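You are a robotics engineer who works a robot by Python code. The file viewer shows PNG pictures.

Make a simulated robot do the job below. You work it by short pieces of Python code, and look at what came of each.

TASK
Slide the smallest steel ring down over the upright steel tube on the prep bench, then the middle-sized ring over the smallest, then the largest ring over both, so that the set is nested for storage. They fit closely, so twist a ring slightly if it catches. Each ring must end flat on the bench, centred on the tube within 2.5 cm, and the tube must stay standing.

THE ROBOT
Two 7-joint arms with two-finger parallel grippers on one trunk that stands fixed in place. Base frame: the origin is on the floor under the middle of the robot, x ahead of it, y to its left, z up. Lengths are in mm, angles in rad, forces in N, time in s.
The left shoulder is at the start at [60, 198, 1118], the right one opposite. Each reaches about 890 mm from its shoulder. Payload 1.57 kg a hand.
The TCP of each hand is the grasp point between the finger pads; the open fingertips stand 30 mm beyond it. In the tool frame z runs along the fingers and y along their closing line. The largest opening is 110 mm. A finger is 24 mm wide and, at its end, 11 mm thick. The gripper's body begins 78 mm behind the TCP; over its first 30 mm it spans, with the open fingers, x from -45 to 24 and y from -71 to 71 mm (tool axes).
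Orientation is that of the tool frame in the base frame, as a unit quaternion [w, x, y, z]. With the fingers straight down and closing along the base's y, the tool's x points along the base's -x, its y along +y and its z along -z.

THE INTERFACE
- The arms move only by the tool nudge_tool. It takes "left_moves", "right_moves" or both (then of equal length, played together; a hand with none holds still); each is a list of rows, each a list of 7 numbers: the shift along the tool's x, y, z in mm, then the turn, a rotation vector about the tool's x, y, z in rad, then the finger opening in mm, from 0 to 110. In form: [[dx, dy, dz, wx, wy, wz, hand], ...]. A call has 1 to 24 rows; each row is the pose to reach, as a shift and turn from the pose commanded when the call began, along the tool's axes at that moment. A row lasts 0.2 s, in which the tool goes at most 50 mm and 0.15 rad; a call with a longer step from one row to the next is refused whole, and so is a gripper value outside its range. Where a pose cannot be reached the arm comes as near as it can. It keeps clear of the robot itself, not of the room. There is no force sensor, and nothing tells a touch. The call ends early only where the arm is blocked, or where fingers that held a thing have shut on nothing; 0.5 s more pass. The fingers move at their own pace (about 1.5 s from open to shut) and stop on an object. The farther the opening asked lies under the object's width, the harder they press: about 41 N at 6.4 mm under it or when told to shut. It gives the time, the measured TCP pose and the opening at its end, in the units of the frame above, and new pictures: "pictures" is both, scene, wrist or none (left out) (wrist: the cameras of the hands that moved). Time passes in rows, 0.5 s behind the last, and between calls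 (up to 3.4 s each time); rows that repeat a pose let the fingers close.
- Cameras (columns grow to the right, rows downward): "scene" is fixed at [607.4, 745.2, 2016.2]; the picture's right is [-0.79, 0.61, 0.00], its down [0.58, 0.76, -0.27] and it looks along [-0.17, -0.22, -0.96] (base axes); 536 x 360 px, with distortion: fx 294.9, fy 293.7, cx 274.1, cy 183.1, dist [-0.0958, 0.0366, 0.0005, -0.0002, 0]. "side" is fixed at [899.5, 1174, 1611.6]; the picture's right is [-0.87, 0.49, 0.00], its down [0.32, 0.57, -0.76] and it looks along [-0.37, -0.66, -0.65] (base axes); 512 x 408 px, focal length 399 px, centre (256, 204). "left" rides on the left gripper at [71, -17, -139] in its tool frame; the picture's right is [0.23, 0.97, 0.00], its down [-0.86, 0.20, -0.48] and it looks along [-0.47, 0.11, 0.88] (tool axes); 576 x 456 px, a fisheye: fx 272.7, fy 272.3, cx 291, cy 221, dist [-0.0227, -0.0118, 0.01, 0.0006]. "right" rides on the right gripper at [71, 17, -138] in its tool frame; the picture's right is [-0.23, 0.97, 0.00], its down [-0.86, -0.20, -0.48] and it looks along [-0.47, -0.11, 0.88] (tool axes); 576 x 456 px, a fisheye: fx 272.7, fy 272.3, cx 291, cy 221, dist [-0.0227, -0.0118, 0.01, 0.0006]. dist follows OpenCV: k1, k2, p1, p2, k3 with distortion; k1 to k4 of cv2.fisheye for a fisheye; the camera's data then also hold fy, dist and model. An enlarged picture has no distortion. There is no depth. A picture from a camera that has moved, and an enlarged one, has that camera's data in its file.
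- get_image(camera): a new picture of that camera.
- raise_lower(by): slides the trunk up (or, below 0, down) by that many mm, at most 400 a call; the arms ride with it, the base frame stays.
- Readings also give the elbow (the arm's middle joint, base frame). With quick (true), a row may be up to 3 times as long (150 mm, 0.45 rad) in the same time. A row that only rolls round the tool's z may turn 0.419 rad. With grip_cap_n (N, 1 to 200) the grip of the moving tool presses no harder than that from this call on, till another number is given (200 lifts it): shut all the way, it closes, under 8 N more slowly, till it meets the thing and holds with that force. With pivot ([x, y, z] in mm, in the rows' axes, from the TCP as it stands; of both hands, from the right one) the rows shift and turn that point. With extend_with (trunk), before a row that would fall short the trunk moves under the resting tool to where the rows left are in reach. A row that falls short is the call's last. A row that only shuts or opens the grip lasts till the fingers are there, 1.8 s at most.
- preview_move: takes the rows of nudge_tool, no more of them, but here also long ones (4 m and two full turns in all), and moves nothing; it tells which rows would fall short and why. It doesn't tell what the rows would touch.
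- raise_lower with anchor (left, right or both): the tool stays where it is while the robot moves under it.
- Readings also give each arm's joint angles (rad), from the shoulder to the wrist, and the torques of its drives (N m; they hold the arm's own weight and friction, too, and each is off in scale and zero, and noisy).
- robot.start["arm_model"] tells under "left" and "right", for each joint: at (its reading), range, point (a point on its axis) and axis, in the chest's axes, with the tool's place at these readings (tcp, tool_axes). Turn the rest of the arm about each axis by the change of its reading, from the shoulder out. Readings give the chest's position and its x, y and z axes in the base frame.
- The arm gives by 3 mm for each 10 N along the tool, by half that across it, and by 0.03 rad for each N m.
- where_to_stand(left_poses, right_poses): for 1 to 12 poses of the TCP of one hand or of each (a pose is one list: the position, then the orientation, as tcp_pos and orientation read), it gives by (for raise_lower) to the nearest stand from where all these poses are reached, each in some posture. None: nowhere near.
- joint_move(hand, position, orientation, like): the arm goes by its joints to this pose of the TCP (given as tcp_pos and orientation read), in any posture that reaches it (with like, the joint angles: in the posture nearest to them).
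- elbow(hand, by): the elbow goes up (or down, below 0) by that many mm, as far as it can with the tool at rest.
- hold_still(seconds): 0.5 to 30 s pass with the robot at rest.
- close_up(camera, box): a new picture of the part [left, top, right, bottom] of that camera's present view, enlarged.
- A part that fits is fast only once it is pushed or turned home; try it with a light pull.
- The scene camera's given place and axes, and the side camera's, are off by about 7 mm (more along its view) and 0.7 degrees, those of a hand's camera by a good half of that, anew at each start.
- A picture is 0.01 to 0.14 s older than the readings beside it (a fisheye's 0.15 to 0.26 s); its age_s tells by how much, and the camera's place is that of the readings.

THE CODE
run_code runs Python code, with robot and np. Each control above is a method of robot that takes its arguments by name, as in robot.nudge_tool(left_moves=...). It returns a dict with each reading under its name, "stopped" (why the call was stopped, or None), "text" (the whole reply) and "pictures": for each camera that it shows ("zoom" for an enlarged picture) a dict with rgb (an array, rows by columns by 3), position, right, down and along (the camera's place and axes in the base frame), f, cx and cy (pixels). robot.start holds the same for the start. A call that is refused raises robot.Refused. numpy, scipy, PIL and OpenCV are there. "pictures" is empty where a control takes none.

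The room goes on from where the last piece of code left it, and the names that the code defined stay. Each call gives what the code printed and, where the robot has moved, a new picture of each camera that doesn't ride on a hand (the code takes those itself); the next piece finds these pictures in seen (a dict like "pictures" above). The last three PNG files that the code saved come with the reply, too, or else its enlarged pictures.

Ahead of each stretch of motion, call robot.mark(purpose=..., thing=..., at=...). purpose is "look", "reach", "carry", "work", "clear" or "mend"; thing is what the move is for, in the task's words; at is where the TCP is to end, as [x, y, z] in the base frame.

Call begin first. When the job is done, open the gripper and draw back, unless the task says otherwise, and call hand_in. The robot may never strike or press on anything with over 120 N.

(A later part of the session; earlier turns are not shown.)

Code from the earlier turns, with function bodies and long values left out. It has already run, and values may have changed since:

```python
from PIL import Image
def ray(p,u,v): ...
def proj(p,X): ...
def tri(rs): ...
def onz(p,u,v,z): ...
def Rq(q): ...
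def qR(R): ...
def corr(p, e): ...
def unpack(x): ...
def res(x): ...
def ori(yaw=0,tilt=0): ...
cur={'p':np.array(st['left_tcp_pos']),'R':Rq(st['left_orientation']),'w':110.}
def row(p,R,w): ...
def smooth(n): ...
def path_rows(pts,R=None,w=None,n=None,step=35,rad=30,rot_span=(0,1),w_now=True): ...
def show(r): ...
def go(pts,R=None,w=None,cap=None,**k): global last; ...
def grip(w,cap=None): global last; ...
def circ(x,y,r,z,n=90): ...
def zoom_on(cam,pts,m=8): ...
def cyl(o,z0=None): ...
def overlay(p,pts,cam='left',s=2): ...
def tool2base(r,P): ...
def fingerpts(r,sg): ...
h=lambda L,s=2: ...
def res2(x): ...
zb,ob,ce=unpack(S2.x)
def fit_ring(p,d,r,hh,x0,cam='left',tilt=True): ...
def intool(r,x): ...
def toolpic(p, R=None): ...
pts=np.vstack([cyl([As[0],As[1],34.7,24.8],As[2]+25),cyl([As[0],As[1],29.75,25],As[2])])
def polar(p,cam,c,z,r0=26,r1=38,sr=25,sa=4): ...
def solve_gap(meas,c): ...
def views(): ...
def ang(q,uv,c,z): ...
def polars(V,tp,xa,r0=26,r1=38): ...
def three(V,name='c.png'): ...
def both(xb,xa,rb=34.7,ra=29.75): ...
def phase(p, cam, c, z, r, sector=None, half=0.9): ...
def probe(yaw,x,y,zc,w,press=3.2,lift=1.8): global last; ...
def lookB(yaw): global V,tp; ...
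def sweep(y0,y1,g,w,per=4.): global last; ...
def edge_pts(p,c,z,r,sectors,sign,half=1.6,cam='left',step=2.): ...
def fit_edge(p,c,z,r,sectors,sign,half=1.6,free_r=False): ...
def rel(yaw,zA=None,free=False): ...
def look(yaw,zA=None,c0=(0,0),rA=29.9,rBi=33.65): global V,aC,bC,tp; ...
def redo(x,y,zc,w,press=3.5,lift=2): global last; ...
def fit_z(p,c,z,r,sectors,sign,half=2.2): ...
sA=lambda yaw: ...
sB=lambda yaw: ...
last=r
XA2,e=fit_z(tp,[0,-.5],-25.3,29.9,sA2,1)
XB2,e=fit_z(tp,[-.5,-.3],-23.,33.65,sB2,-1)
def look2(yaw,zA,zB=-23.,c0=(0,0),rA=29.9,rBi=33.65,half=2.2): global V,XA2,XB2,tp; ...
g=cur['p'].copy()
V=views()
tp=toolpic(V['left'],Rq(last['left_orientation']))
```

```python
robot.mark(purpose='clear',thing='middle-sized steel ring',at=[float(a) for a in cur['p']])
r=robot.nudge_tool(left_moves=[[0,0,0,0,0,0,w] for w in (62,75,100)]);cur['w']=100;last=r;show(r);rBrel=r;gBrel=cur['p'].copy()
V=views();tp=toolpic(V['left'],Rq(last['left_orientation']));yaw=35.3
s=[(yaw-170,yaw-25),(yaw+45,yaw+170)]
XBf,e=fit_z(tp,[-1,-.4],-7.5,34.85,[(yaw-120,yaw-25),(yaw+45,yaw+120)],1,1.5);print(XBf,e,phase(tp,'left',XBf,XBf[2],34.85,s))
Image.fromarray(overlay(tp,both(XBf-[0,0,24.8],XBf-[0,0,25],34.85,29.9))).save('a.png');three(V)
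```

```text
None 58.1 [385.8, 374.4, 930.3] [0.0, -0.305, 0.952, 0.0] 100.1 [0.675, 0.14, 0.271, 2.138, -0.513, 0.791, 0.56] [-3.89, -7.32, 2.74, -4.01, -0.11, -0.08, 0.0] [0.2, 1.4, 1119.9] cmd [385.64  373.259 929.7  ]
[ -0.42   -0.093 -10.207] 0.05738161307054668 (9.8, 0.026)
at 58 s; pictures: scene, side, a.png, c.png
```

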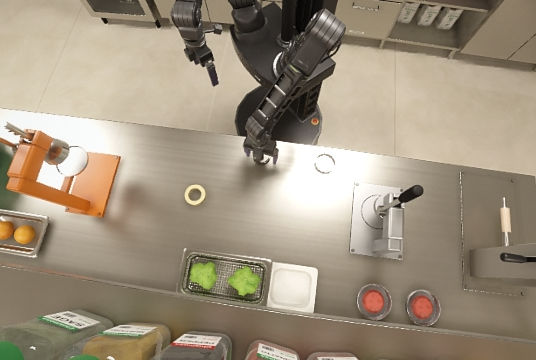

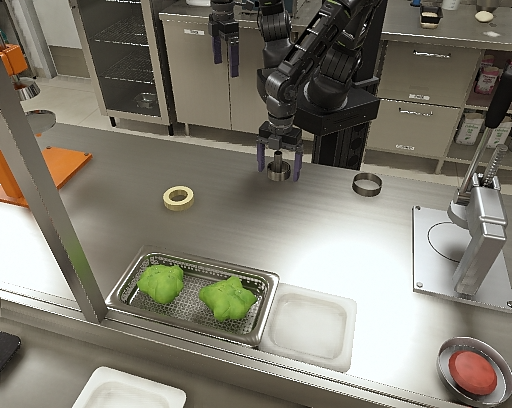

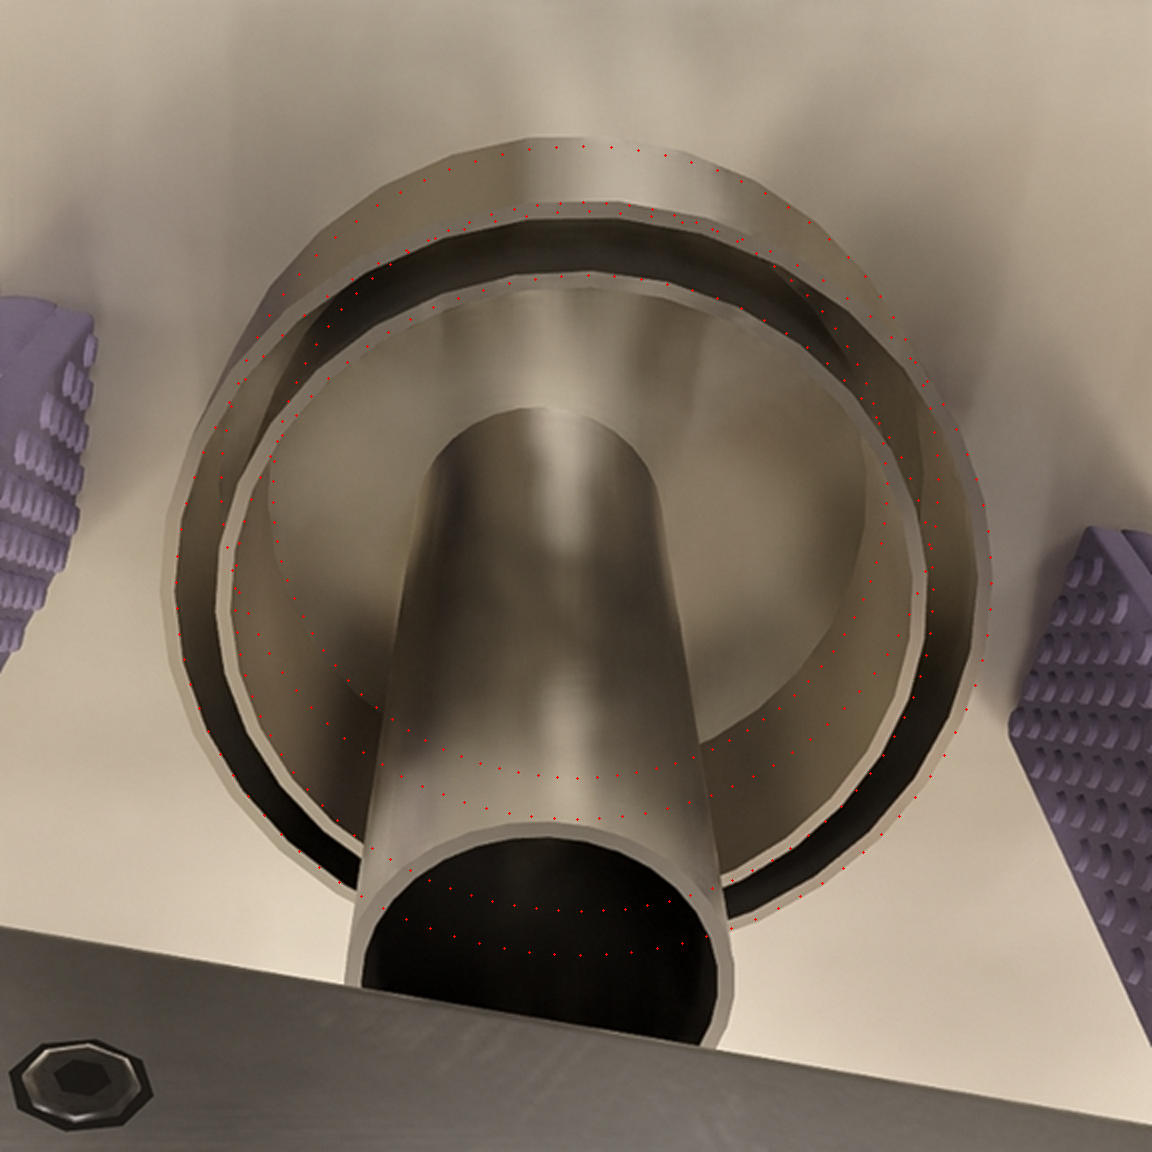

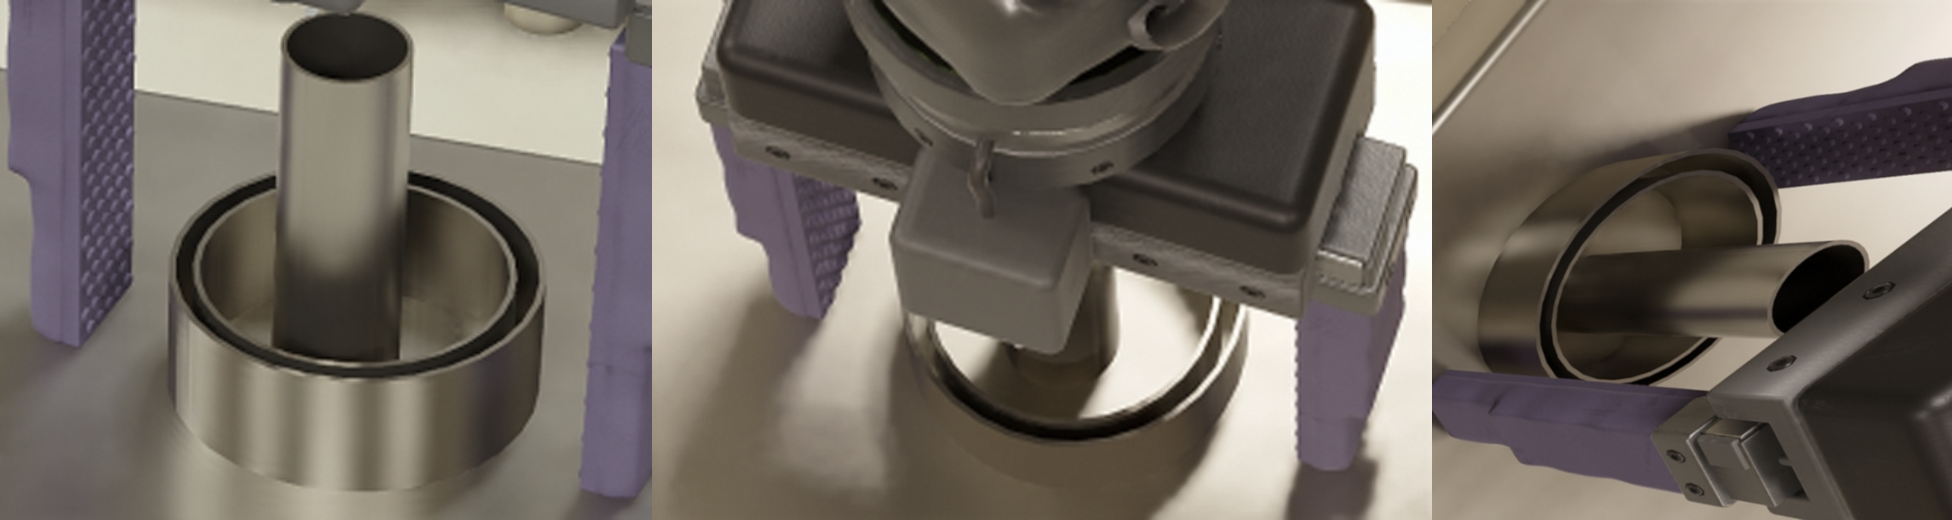

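```python
s=[(yaw-175,yaw-25),(yaw+45,yaw+175)]
XBf,e=fit_z(tp,[-.4,-.6],-8.5,33.65,s,1,1.5);phB=phase(tp,'left',XBf,XBf[2],33.65,s);print('B',XBf,e,phB)
XAf,e=fit_z(tp,[-.4,-.6],-8.5,29.9,s,-1,1.5);print('A',XAf,e,phase(tp,'left',XAf,XAf[2],29.9,s))
C=ob['C'];RC=ori(35.3)
gC=np.array([C[0]-0.5,C[1]-0.5,930.5])+5*RC.apply([0,1,0])
p0=cur['p']
way=[[p0[0],p0[1],1040],[gC[0],gC[1],1005],gC]
rows,poses,_,_=path_rows(way,RC,108,rad=32,step=36);print(poses)
pv=robot.preview_move(left_moves=rows)['text'];print(pv)
if 'every row' in pv:
    robot.mark(purpose='reach',thing='largest steel ring',at=[float(a) for a in gC])
    go(way,RC,108,rad=32,step=36)
    boxC=[200,115,385,285]
    tp=toolpic(robot.close_up(camera='left',box=boxC)['pictures']['zoom'],Rq(last['left_orientation']));tpC0=tp
    c0=-5*RC.apply([0,1,0])
    Image.fromarray(overlay(tp,cyl([c0[0],c0[1],39.85,24.6],-34))).save('a.png')
```

```text
B [-0.746 -1.537 -7.701] 0.0403302731577071 (9.78, 0.029)
A [-0.258 -1.577 -7.464] 0.04003341372959923 (0.61, 0.029)
[[ 385.64   373.259  940.688]
 [ 385.64   373.259  956.253]
 [ 385.64   373.259  976.159]
 [ 385.64   373.259 1000.023]
 [ 382.527  376.214 1026.604]
 [ 363.028  394.723 1035.741]
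 [ 339.894  416.682 1031.436]
 [ 315.847  439.508 1026.935]
 [ 291.492  462.627 1022.376]
 [ 267.445  485.453 1017.874]
 [ 244.314  507.41  1013.544]
 [ 222.674  527.951 1009.493]
 [ 204.927  544.797  998.74 ]
 [ 198.808  550.605  976.955]
 [ 198.674  550.733  957.053]
 [ 198.674  550.733  941.488]
 [ 198.674  550.733  930.5  ]]
every row is in reach
None 61.9 [198.8, 550.1, 929.8] [0.0, -0.305, 0.952, 0.0] 107.9 [0.995, -0.014, -0.154, 2.107, -0.215, 0.738, -0.394] [-1.68, -7.45, 1.08, -4.87, 0.07, -0.08, -0.1] [-0.0, 1.8, 1119.5] cmd [198.674 550.733 930.5  ]
at 62 s; pictures: scene, side, a.png
```

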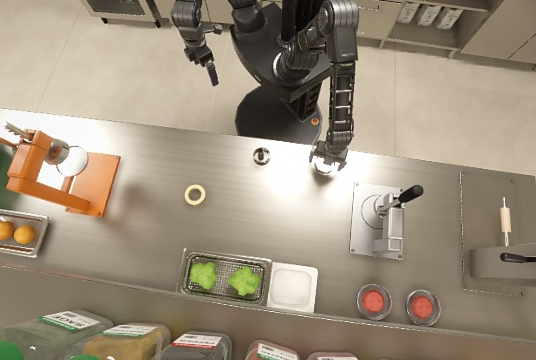

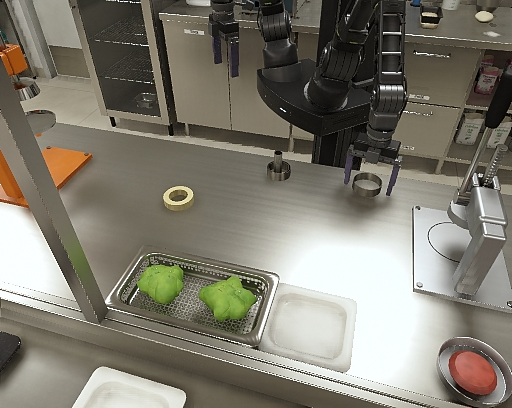

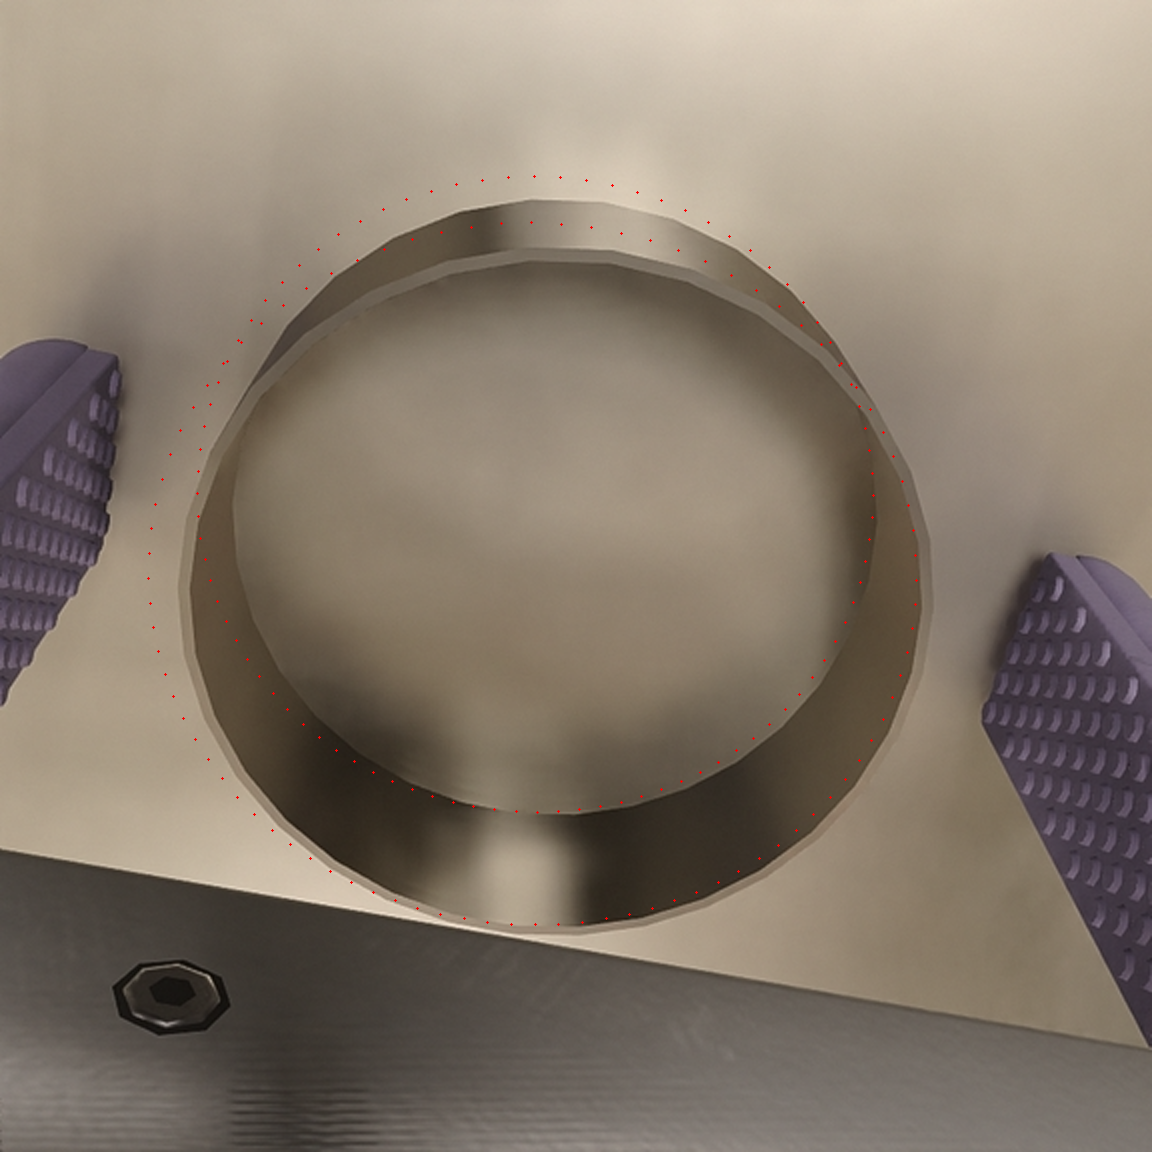

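```python
dC={'T':h([(531,247),(615,250),(178,590),(934,605),(581,936),(261,826),(822,840),(249,386)]),'Bo':h([(533,200),(461,212),(393,239),(736,250)]),'Bi':h([(233,505),(877,510),(570,815),(780,733)])}
for rr in(39,39.5,39.9): print(rr,fit_ring(tp,dC,rr,24.8,[3,-3,-34],tilt=False))
x,e=fit_ring(tp,dC,39.9,24.8,[3,-3,-34],tilt=False)
s=[(yaw-100,yaw+5),(yaw+25,yaw+125)]
XC0,e=fit_z(tp,x[:2],x[2]+24.8,38.65,s,1,1.0);print(XC0,e,phase(tp,'left',XC0,XC0[2],38.65,s),Rq(last['left_orientation']).inv().apply(XC0))
ptsC=np.vstack([cyl(C),fingerpts(last,1),fingerpts(last,-1)])
p,f=zoom_on('side',ptsC,m=4);Image.fromarray(overlay(p,ptsC,'side')).save('b.png')
p,f=zoom_on('side',pts,m=4);p2,f=zoom_on('scene',pts,m=4);p3,f=zoom_on('right',pts,m=4);three({'side':p,'scene':p2,'right':p3})
```

```text
39 (array([  1.832,  -1.934, -31.265,   0.   ,  -0.   ]), np.float64(0.8983043132331261))
39.5 (array([  2.419,  -1.297, -33.191,   0.   ,  -0.   ]), np.float64(0.9654430878478593))
39.9 (array([  2.888,  -0.787, -34.731,   0.   ,  -0.   ]), np.float64(1.0190526314560842))
[  3.021  -0.371 -11.318] 0.05762545459676005 (7.09, 0.034) [-2.243 -2.057 11.318]
at 62 s; pictures: b.png, c.png
```

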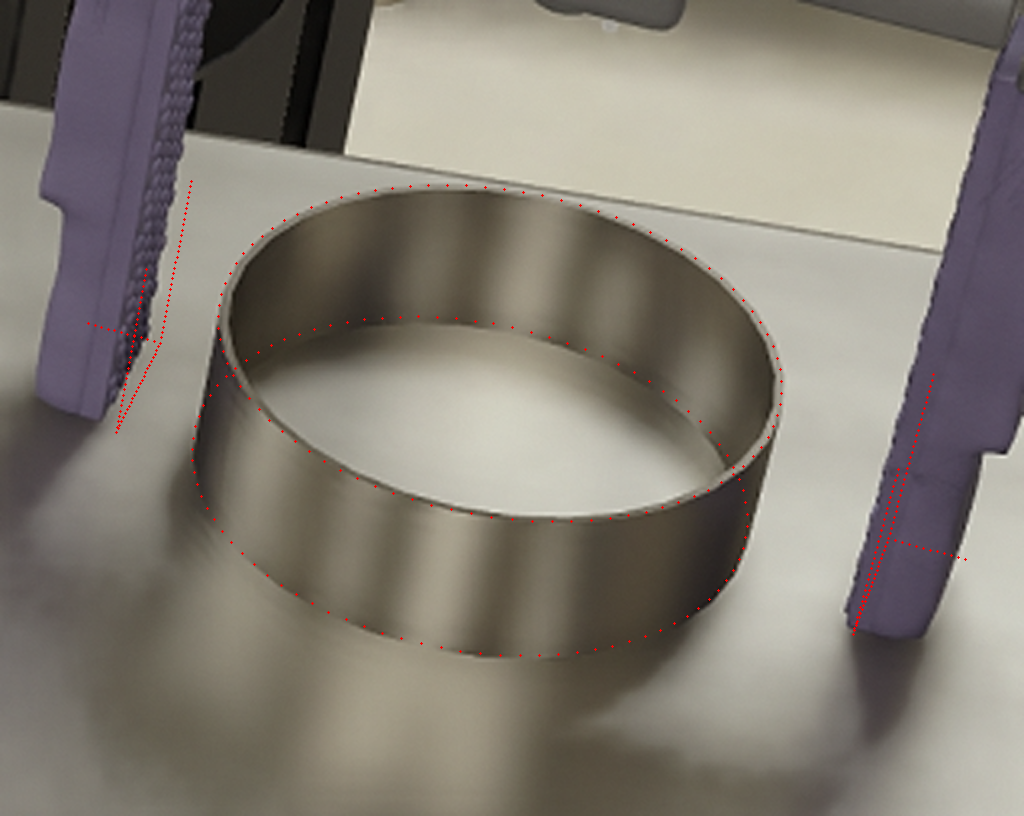

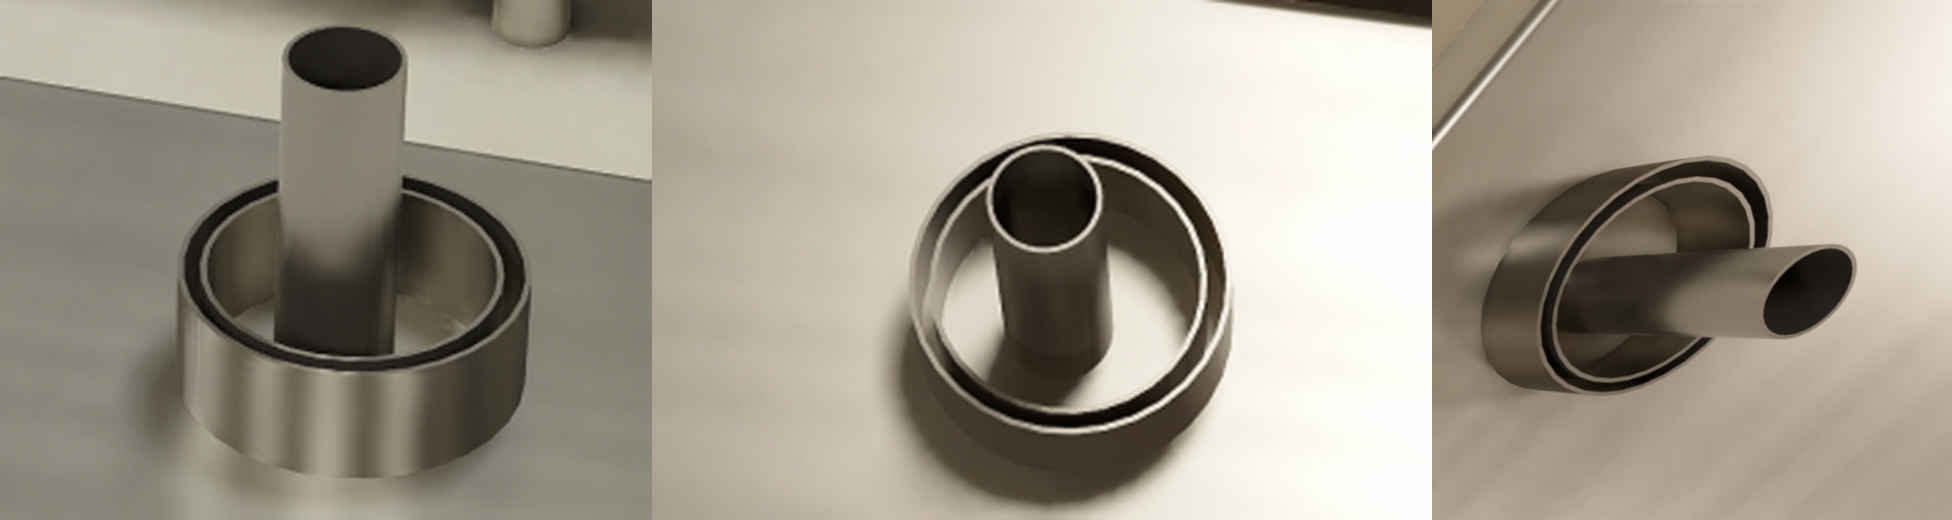

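```python
g=cur['p']+RC.apply([-2,3,3])
robot.mark(purpose='reach',thing='largest steel ring',at=[float(a) for a in g])
r=robot.nudge_tool(left_moves=[row(g,RC,w) for w in (100,92,80,70,64)],grip_cap_n=12);cur.update(p=g,w=64);last=r;show(r)
tp=toolpic(robot.close_up(camera='left',box=boxC)['pictures']['zoom'],Rq(last['left_orientation']));tpC1=tp
s=[(yaw-62,yaw+5),(yaw+25,yaw+62)]
sT=[(yaw-62,yaw-10),(yaw+30,yaw+62),(yaw+115,yaw+128),(yaw-116,yaw-108)]
XC1,e=fit_z(tp,[0,0],-8.5,38.65,sT,1,1.5);print(XC1,e,phase(tp,'left',XC1,XC1[2],38.65,s),Rq(last['left_orientation']).inv().apply(XC1))
sym=[(yaw-60,yaw+60),(yaw+120,180),(-180,yaw-120)]
for q,X in((tpC0,XC0),(tpC1,XC1)): print([phase(q,'left',X,X[2],38.65,k) for k in (sym[:1],sym[1:],sym)])
Image.fromarray(overlay(tp,cyl([XC1[0],XC1[1],39.85,24.8],XC1[2]-24.8))).save('a.png')
```

```text
None 64.5 [199.4, 554.6, 929.8] [0.0, -0.301, 0.954, 0.0] 79.6 [0.997, 0.0, -0.159, 2.089, -0.206, 0.742, -0.414] [-0.6, -5.14, 0.96, -3.09, -0.19, -0.31, 0.03] [-0.4, 1.0, 1119.5] cmd [198.572 554.337 927.5  ]
[-0.529  0.02  -7.661] 0.04996636490010431 (6.77, 0.037) [0.421 0.32  7.661]
[(7.15, 0.035), (6.93, 0.023), (7.07, 0.029)]
[(6.84, 0.036), (6.76, 0.028), (6.81, 0.032)]
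at 65 s; pictures: scene, side, a.png
```

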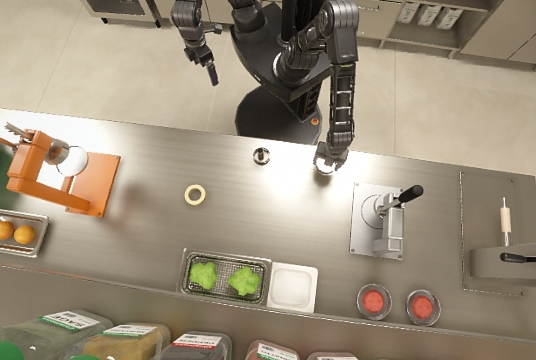

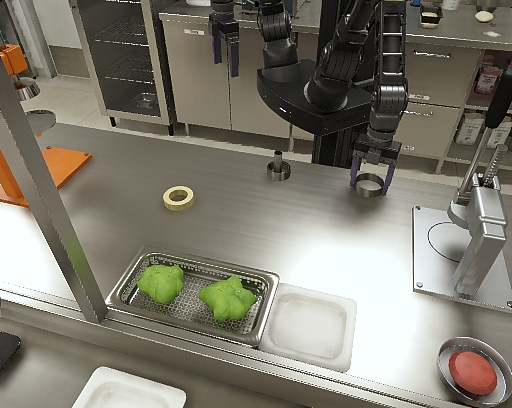

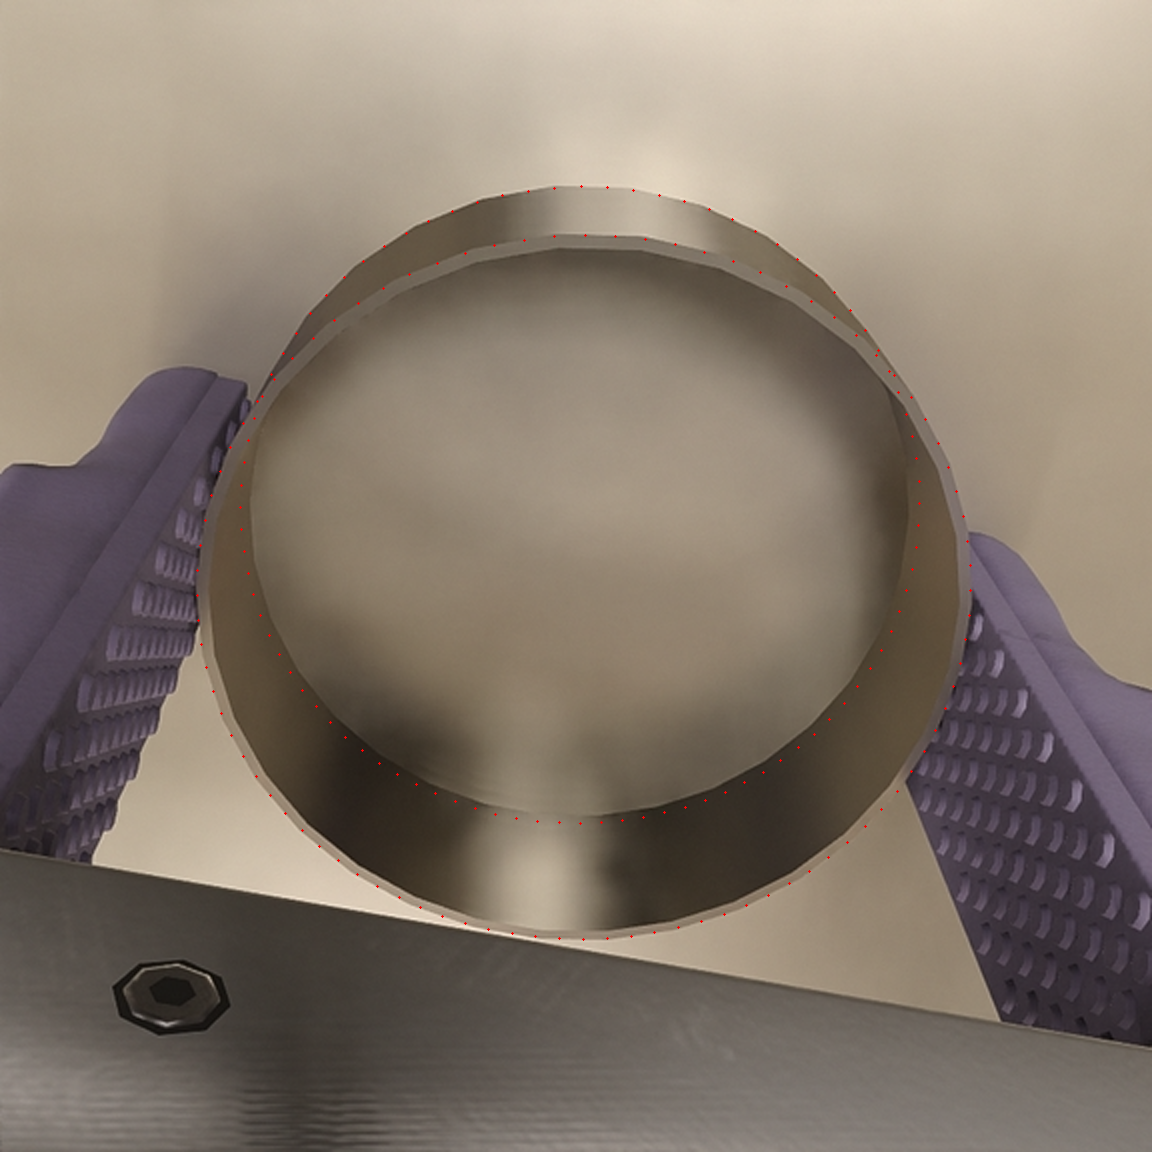

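```python
g=cur['p']+[-0.3,0,3.5]
robot.mark(purpose='reach',thing='largest steel ring',at=[float(a) for a in g])
rows=[row(g,RC,90)]*2+[row(g,ori(35.3+28.5*f),90) for f in smooth(3)]+[row(g,ori(63.8),w) for w in (72,64,64)]
r=robot.nudge_tool(left_moves=rows,grip_cap_n=200);cur.update(p=g,R=ori(63.8),w=64);last=r;show(r);yaw=63.8;gC=g.copy()
tp=toolpic(robot.close_up(camera='left',box=boxC)['pictures']['zoom'],Rq(last['left_orientation']));tpC2=tp
sT=[(yaw-62,yaw-10),(yaw+30,yaw+62),(yaw+115,yaw+128),(yaw-120,yaw-112)]
XC2,e=fit_z(tp,[0,0],-8.5,38.65,sT,1,1.5);print(XC2,e,phase(tp,'left',XC2,XC2[2],38.65,[(yaw-60,yaw+60),(yaw-240,yaw-120)]),Rq(last['left_orientation']).inv().apply(XC2))
Image.fromarray(overlay(tp,cyl([XC2[0],XC2[1],39.85,24.8],XC2[2]-24.8))).save('a.png')
```

```text
None 67.5 [198.9, 555.3, 931.0] [0.0, -0.53, 0.848, 0.001] 68.8 [0.988, -0.009, -0.168, 2.096, -0.209, 0.74, 0.091] [-1.68, -7.97, 1.49, -4.88, -0.04, 0.02, -0.02] [-0.1, 1.8, 1119.5] cmd [198.272 554.337 931.   ]
[-0.213  0.345 -8.245] 0.04798621376216161 (6.94, 0.033) [-0.208  0.329  8.246]
at 68 s; pictures: scene, side, a.png
```

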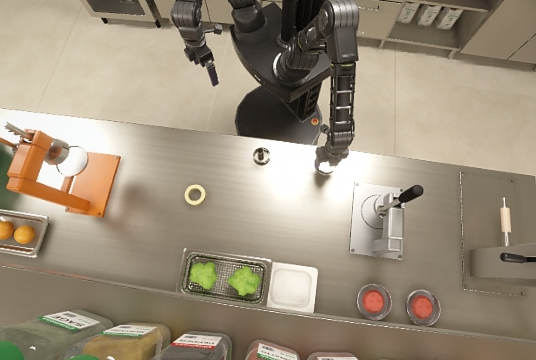

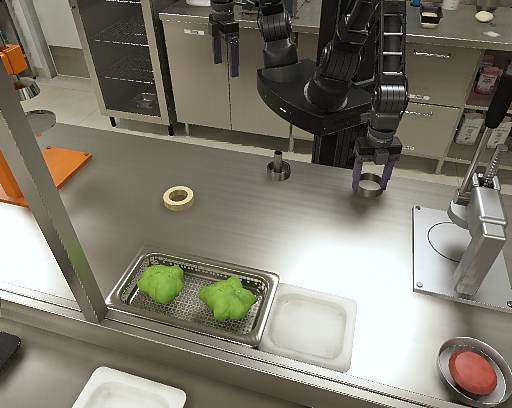

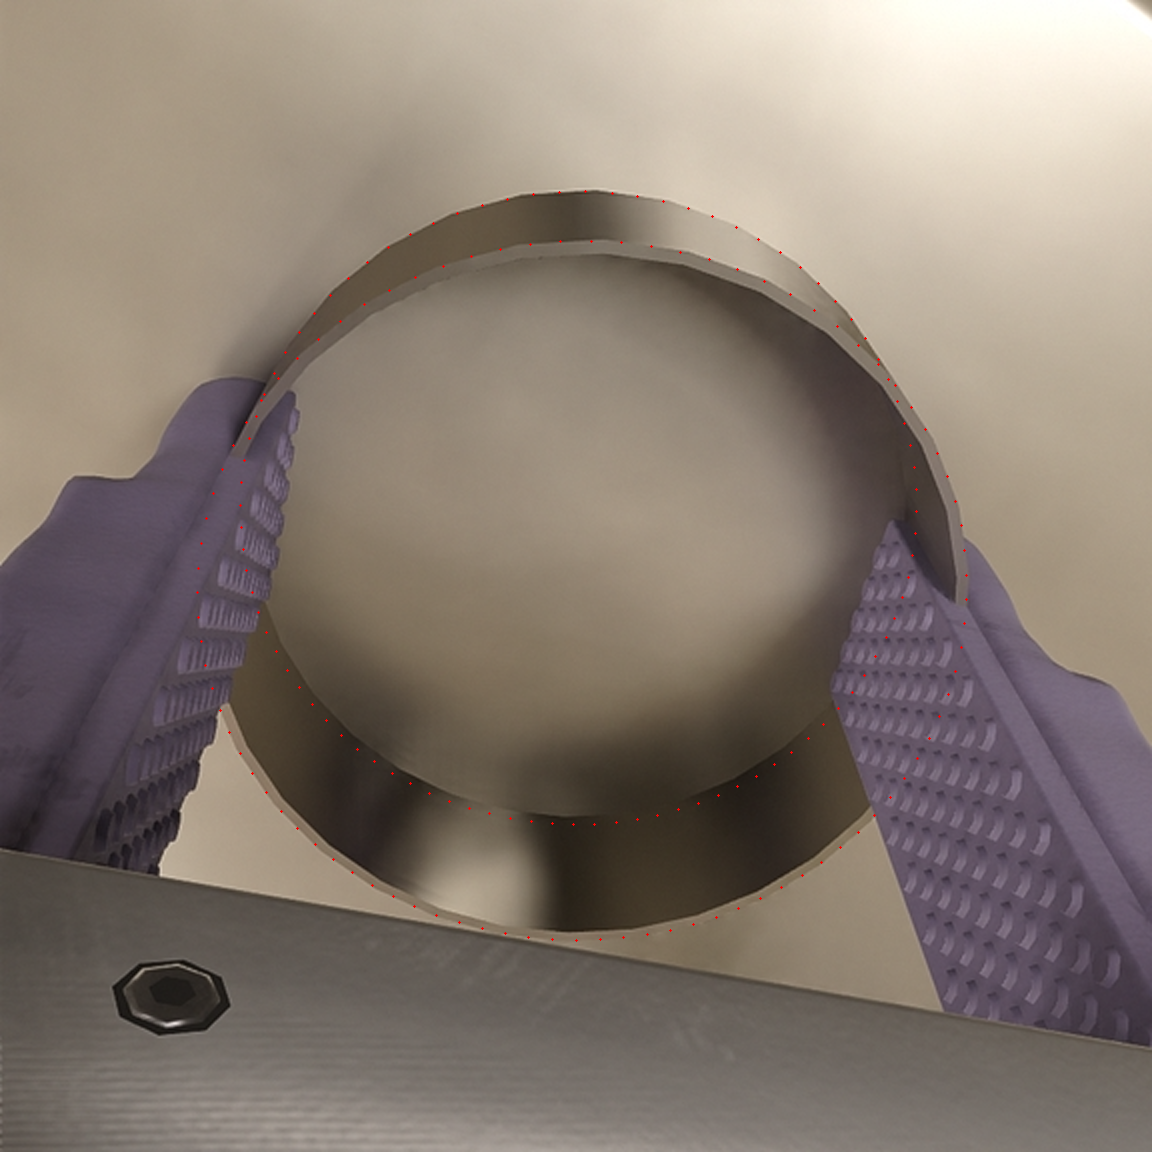

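```python
cx_,cy_=384.9,371.6
way=[[gC[0],gC[1],1000],[cx_-55,cy_+54,1036],[cx_,cy_,1036],[cx_,cy_,959]]
kw=dict(rad=24,n=22,rot_span=(0.1,0.75))
rows,poses,_,_=path_rows(way,ori(37.1),**kw);print(poses)
pv=robot.preview_move(left_moves=rows)['text'];print(pv)
def look3(yaw,zB,c0=(0,0),half=2.5):
    global V,tp,XI,XH
    tp=toolpic(robot.close_up(camera='left',box=boxC)['pictures']['zoom'],Rq(last['left_orientation']))
    sI=[(yaw-66,yaw-22),(yaw+50,yaw+72),(yaw+108,yaw+130),(yaw-120,yaw-106)]
    XI,e=fit_z(tp,c0,zB,34.85,sI,1,half);print('inner',XI,e,phase(tp,'left',XI,XI[2],34.85,sI))
    sH=[(yaw-62,yaw-22),(yaw+46,yaw+66),(yaw+110,yaw+124)]
    XH,e=fit_z(tp,[0,0],-33.1,38.65,sH,-1,1.5);print('held',XH,e,phase(tp,'left',XH,XH[2],38.65,sH))
    print('inner-held',XI-XH)
    Image.fromarray(overlay(tp,np.vstack([cyl([XH[0],XH[1],39.85,24.8],XH[2]),circ(XI[0],XI[1],34.85,XI[2])]))).save('a.png')
    Image.fromarray(polar(tp,'left',XI,XI[2],27,43,sr=35)).save('b.png')
    return XI-XH
if 'every row' in pv:
    robot.mark(purpose='carry',thing='largest steel ring',at=[cx_,cy_,931.])
    go(way,ori(37.1),**kw);yaw=37.1
    d=look3(yaw,-37)
```

```text
[[ 198.272  554.337  938.578]
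 [ 198.272  554.337  948.738]
 [ 198.272  554.337  961.401]
 [ 198.287  554.323  976.437]
 [ 201.354  551.323  992.884]
 [ 212.336  540.583 1003.658]
 [ 226.979  526.261 1007.851]
 [ 242.641  510.943 1012.135]
 [ 259.063  494.882 1016.626]
 [ 276.     478.316 1021.258]
 [ 293.198  461.496 1025.962]
 [ 310.396  444.675 1030.666]
 [ 327.427  428.007 1034.469]
 [ 344.098  411.659 1035.964]
 [ 360.026  396.021 1036.   ]
 [ 374.851  381.466 1034.623]
 [ 383.995  372.489 1021.549]
 [ 384.9    371.6   1004.438]
 [ 384.9    371.6    989.401]
 [ 384.9    371.6    976.738]
 [ 384.9    371.6    966.578]
 [ 384.9    371.6    959.   ]]
every row is in reach
None 72.3 [384.9, 371.8, 958.2] [0.0, -0.32, 0.947, -0.004] 68.8 [0.641, 0.07, 0.255, 2.126, -0.447, 0.86, 0.541] [-4.45, -7.22, 2.59, -5.03, -0.09, -0.11, -0.06] [0.4, 1.5, 1119.5] cmd [384.9 371.6 959. ]
inner [  0.032   1.193 -37.635] 0.060568043587569065 (9.63, 0.032)
held [  0.019  -0.341 -32.879] 0.05842263756937527 (3.1, 0.041)
inner-held [ 0.014  1.534 -4.757]
at 72 s; pictures: scene, side, a.png, b.png
```

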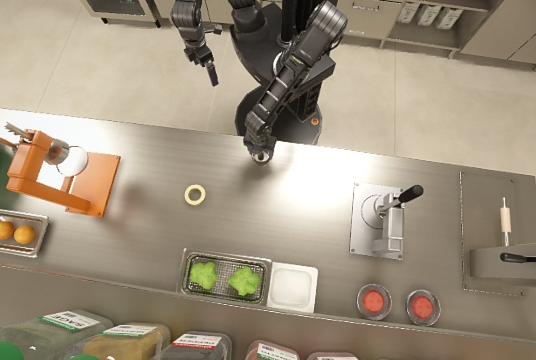

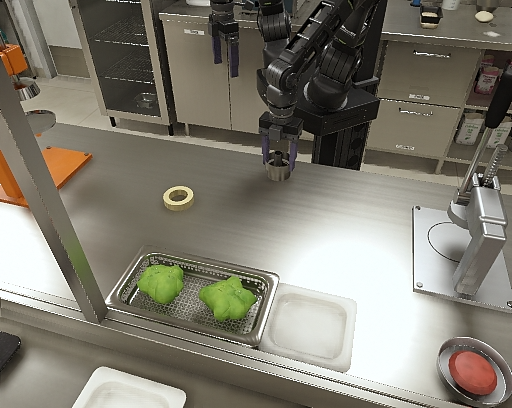

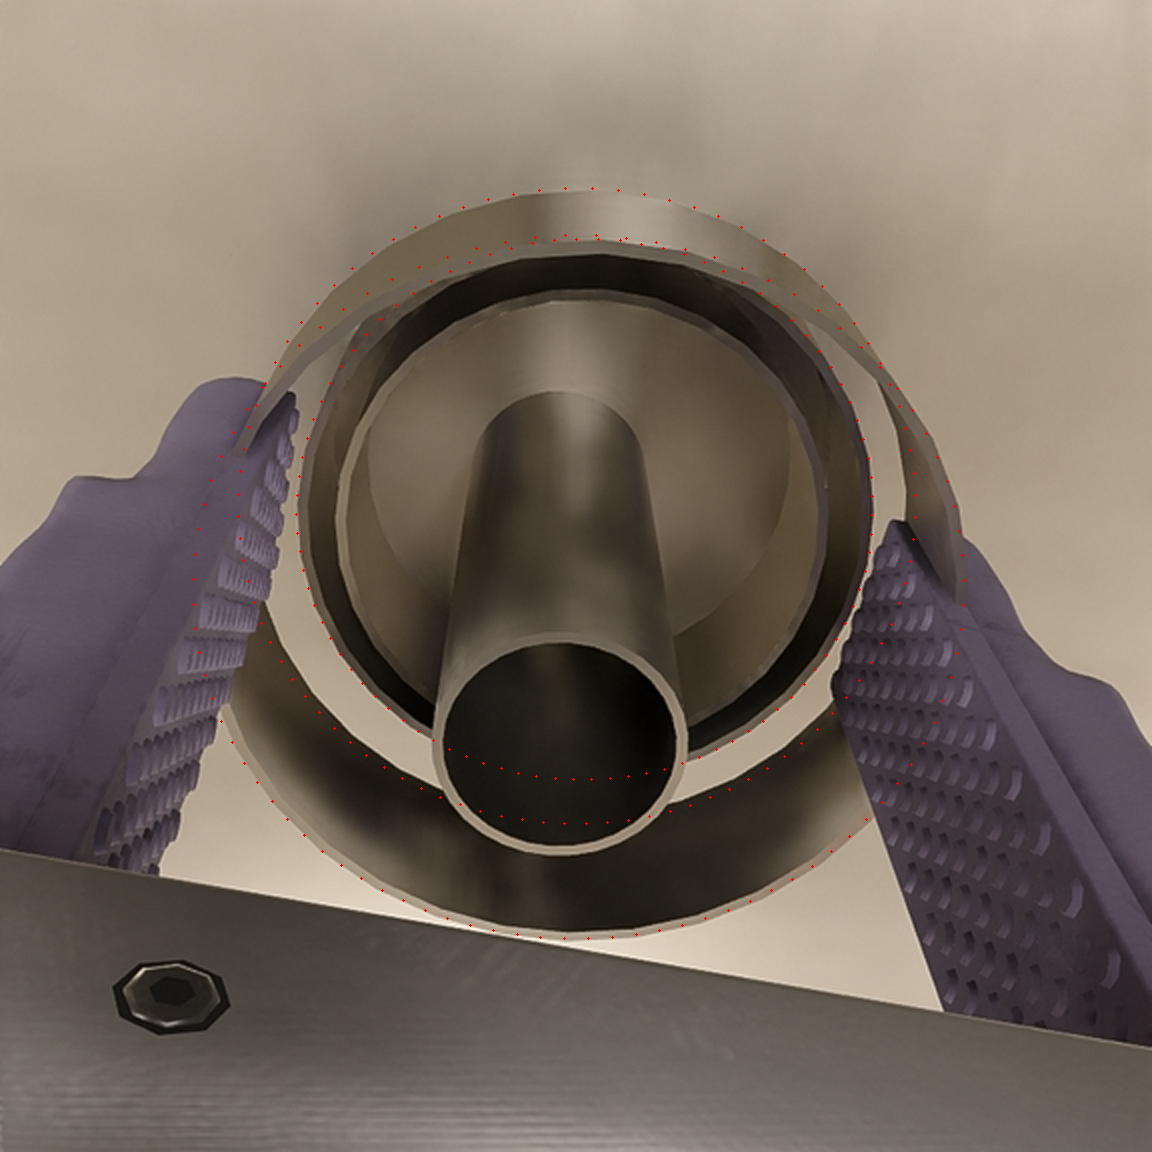

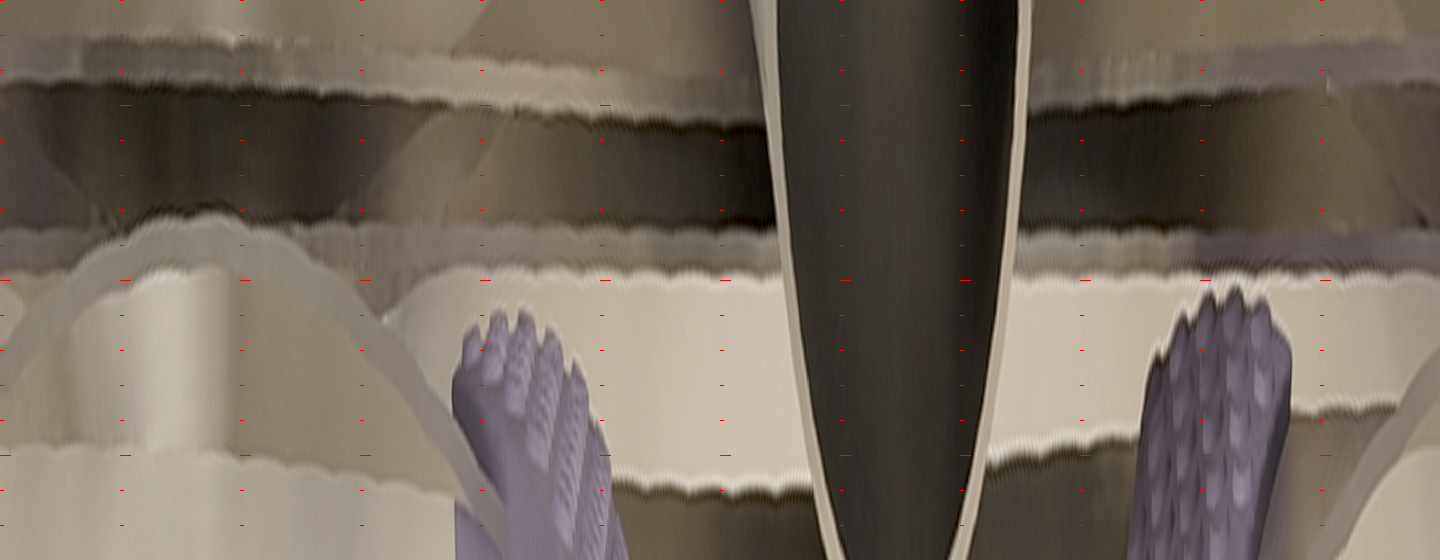

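```python
g=cur['p']+[0,1.5,0];yaw=36.4
robot.mark(purpose='carry',thing='largest steel ring',at=[float(g[0]),float(g[1]),931.])
dn=np.array([g[0],g[1],950.])
rows=[row([g[0],g[1],z],ori(yaw),64) for z in (957.5,954.5,950)]
r=robot.nudge_tool(left_moves=rows);cur.update(p=dn,R=ori(yaw));last=r;show(r)
d=look3(yaw,-31.5)
```

```text
None 73.4 [386.7, 373.3, 949.7] [0.004, -0.311, 0.95, -0.002] 68.8 [0.642, 0.087, 0.25, 2.133, -0.468, 0.833, 0.538] [-3.58, -7.45, 2.38, -5.09, -0.02, -0.09, -0.12] [0.4, 1.5, 1119.5] cmd [384.9 373.1 950. ]
inner [ -0.808  -1.025 -30.111] 0.14700783856250865 (10.36, 0.025)
held [  0.285  -0.068 -32.771] 0.05510280748585927 (2.03, 0.043)
inner-held [-1.092 -0.957  2.66 ]
at 73 s; pictures: scene, side, a.png, b.png
```

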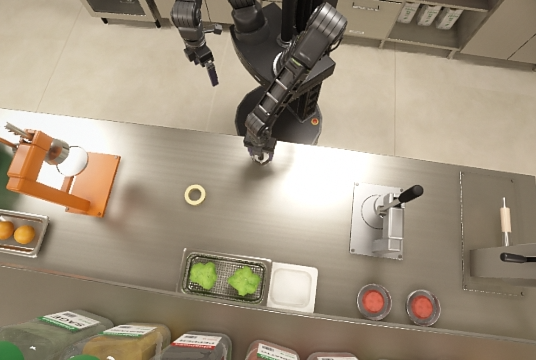

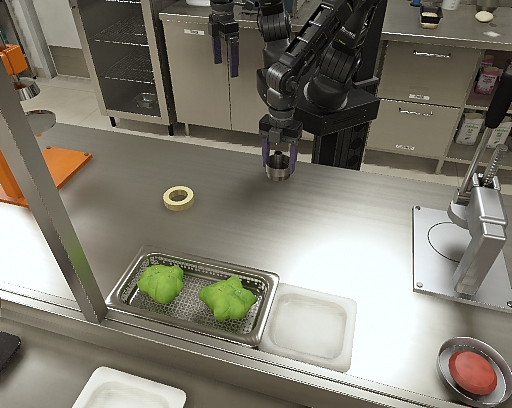

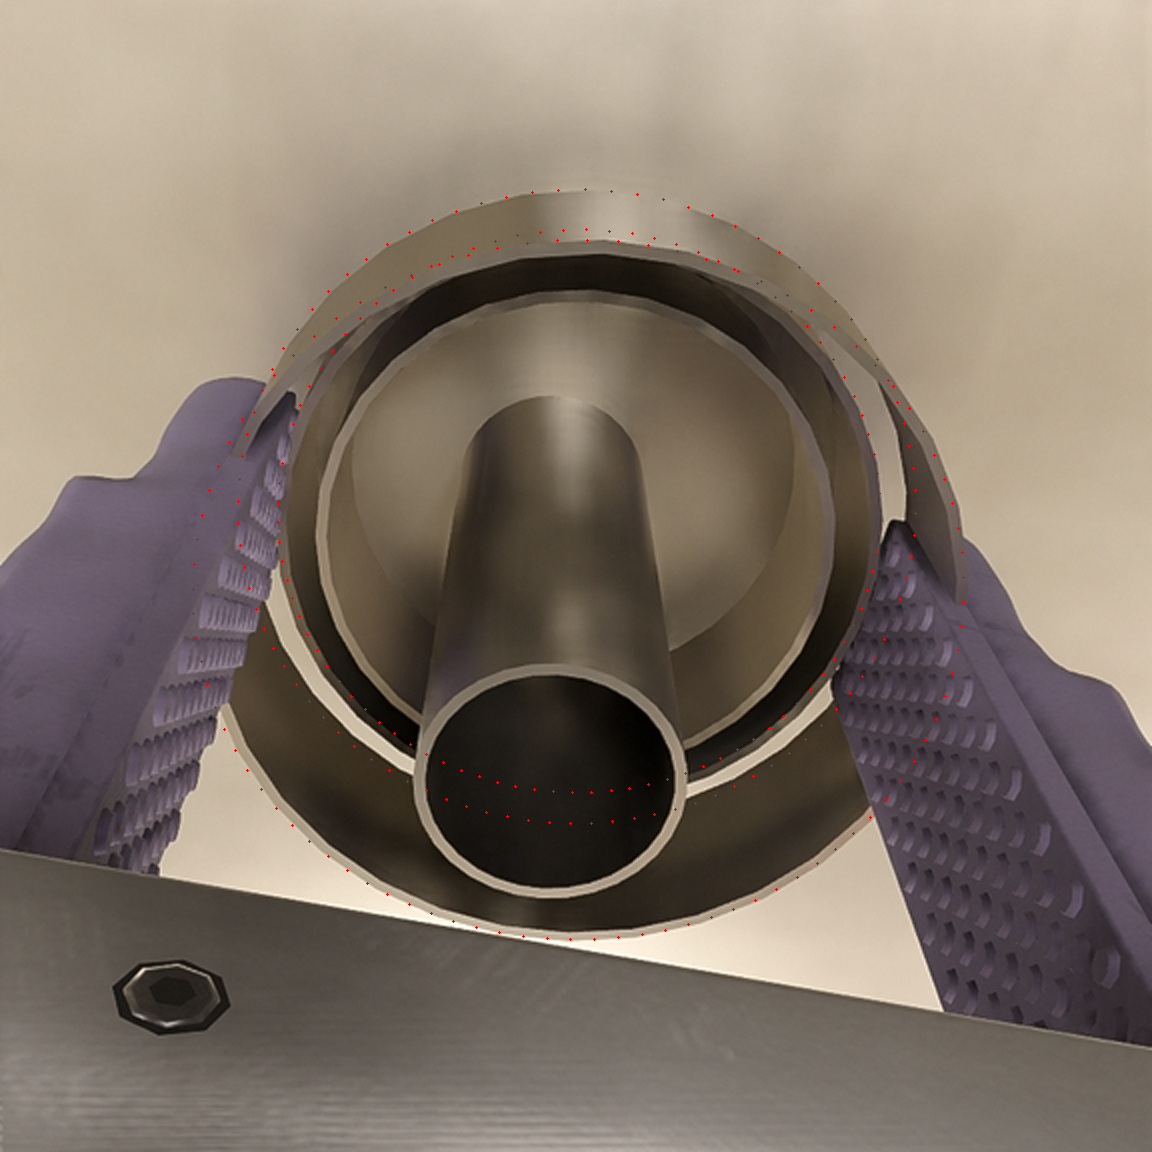

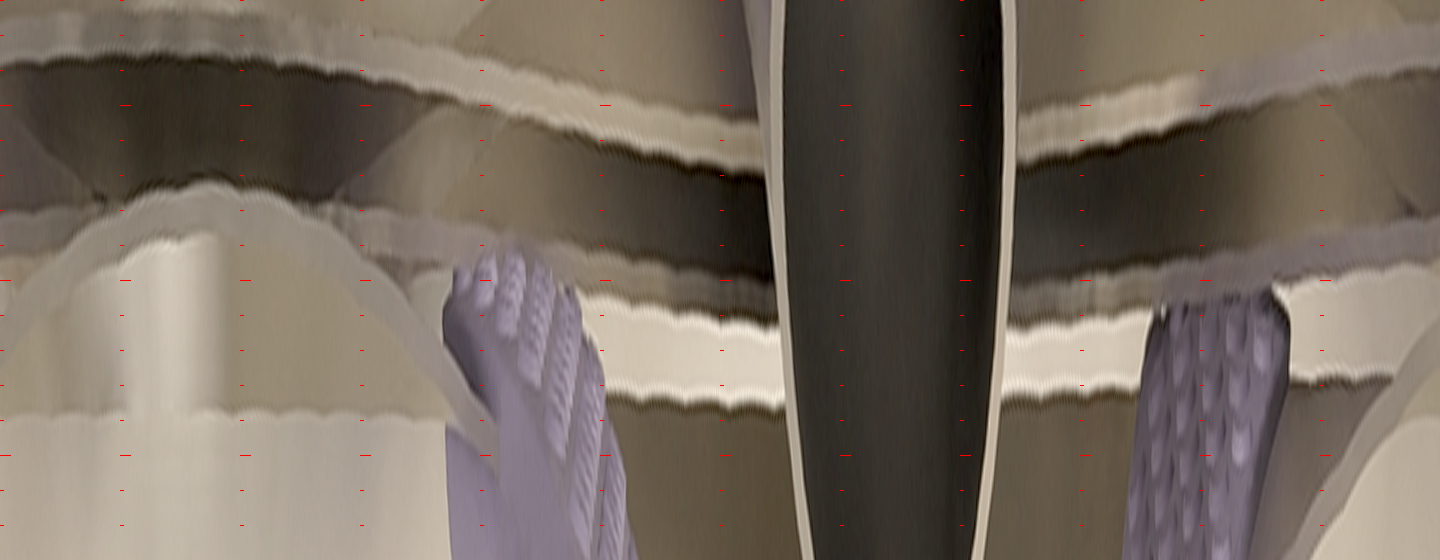

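```python
g=np.array([384.7,372.8,930.])
robot.mark(purpose='carry',thing='largest steel ring',at=[float(a) for a in g])
go([g],n=5)
V=views();tp=toolpic(robot.close_up(camera='left',box=boxC)['pictures']['zoom'],Rq(last['left_orientation']))
Image.fromarray(overlay(tp,np.vstack([circ(0.3,0,r_,-8.1) for r_ in(39.85,34.85,29.9)]))).save('a.png');three(V)
```

```text
None 74.8 [384.4, 372.0, 931.2] [0.002, -0.311, 0.95, -0.002] 68.8 [0.642, 0.129, 0.236, 2.149, -0.504, 0.784, 0.567] [-4.37, -7.65, 2.76, -4.67, -0.11, -0.02, -0.01] [0.3, 1.4, 1119.5] cmd [384.7 372.8 930. ]
at 75 s; pictures: scene, side, a.png, c.png
```

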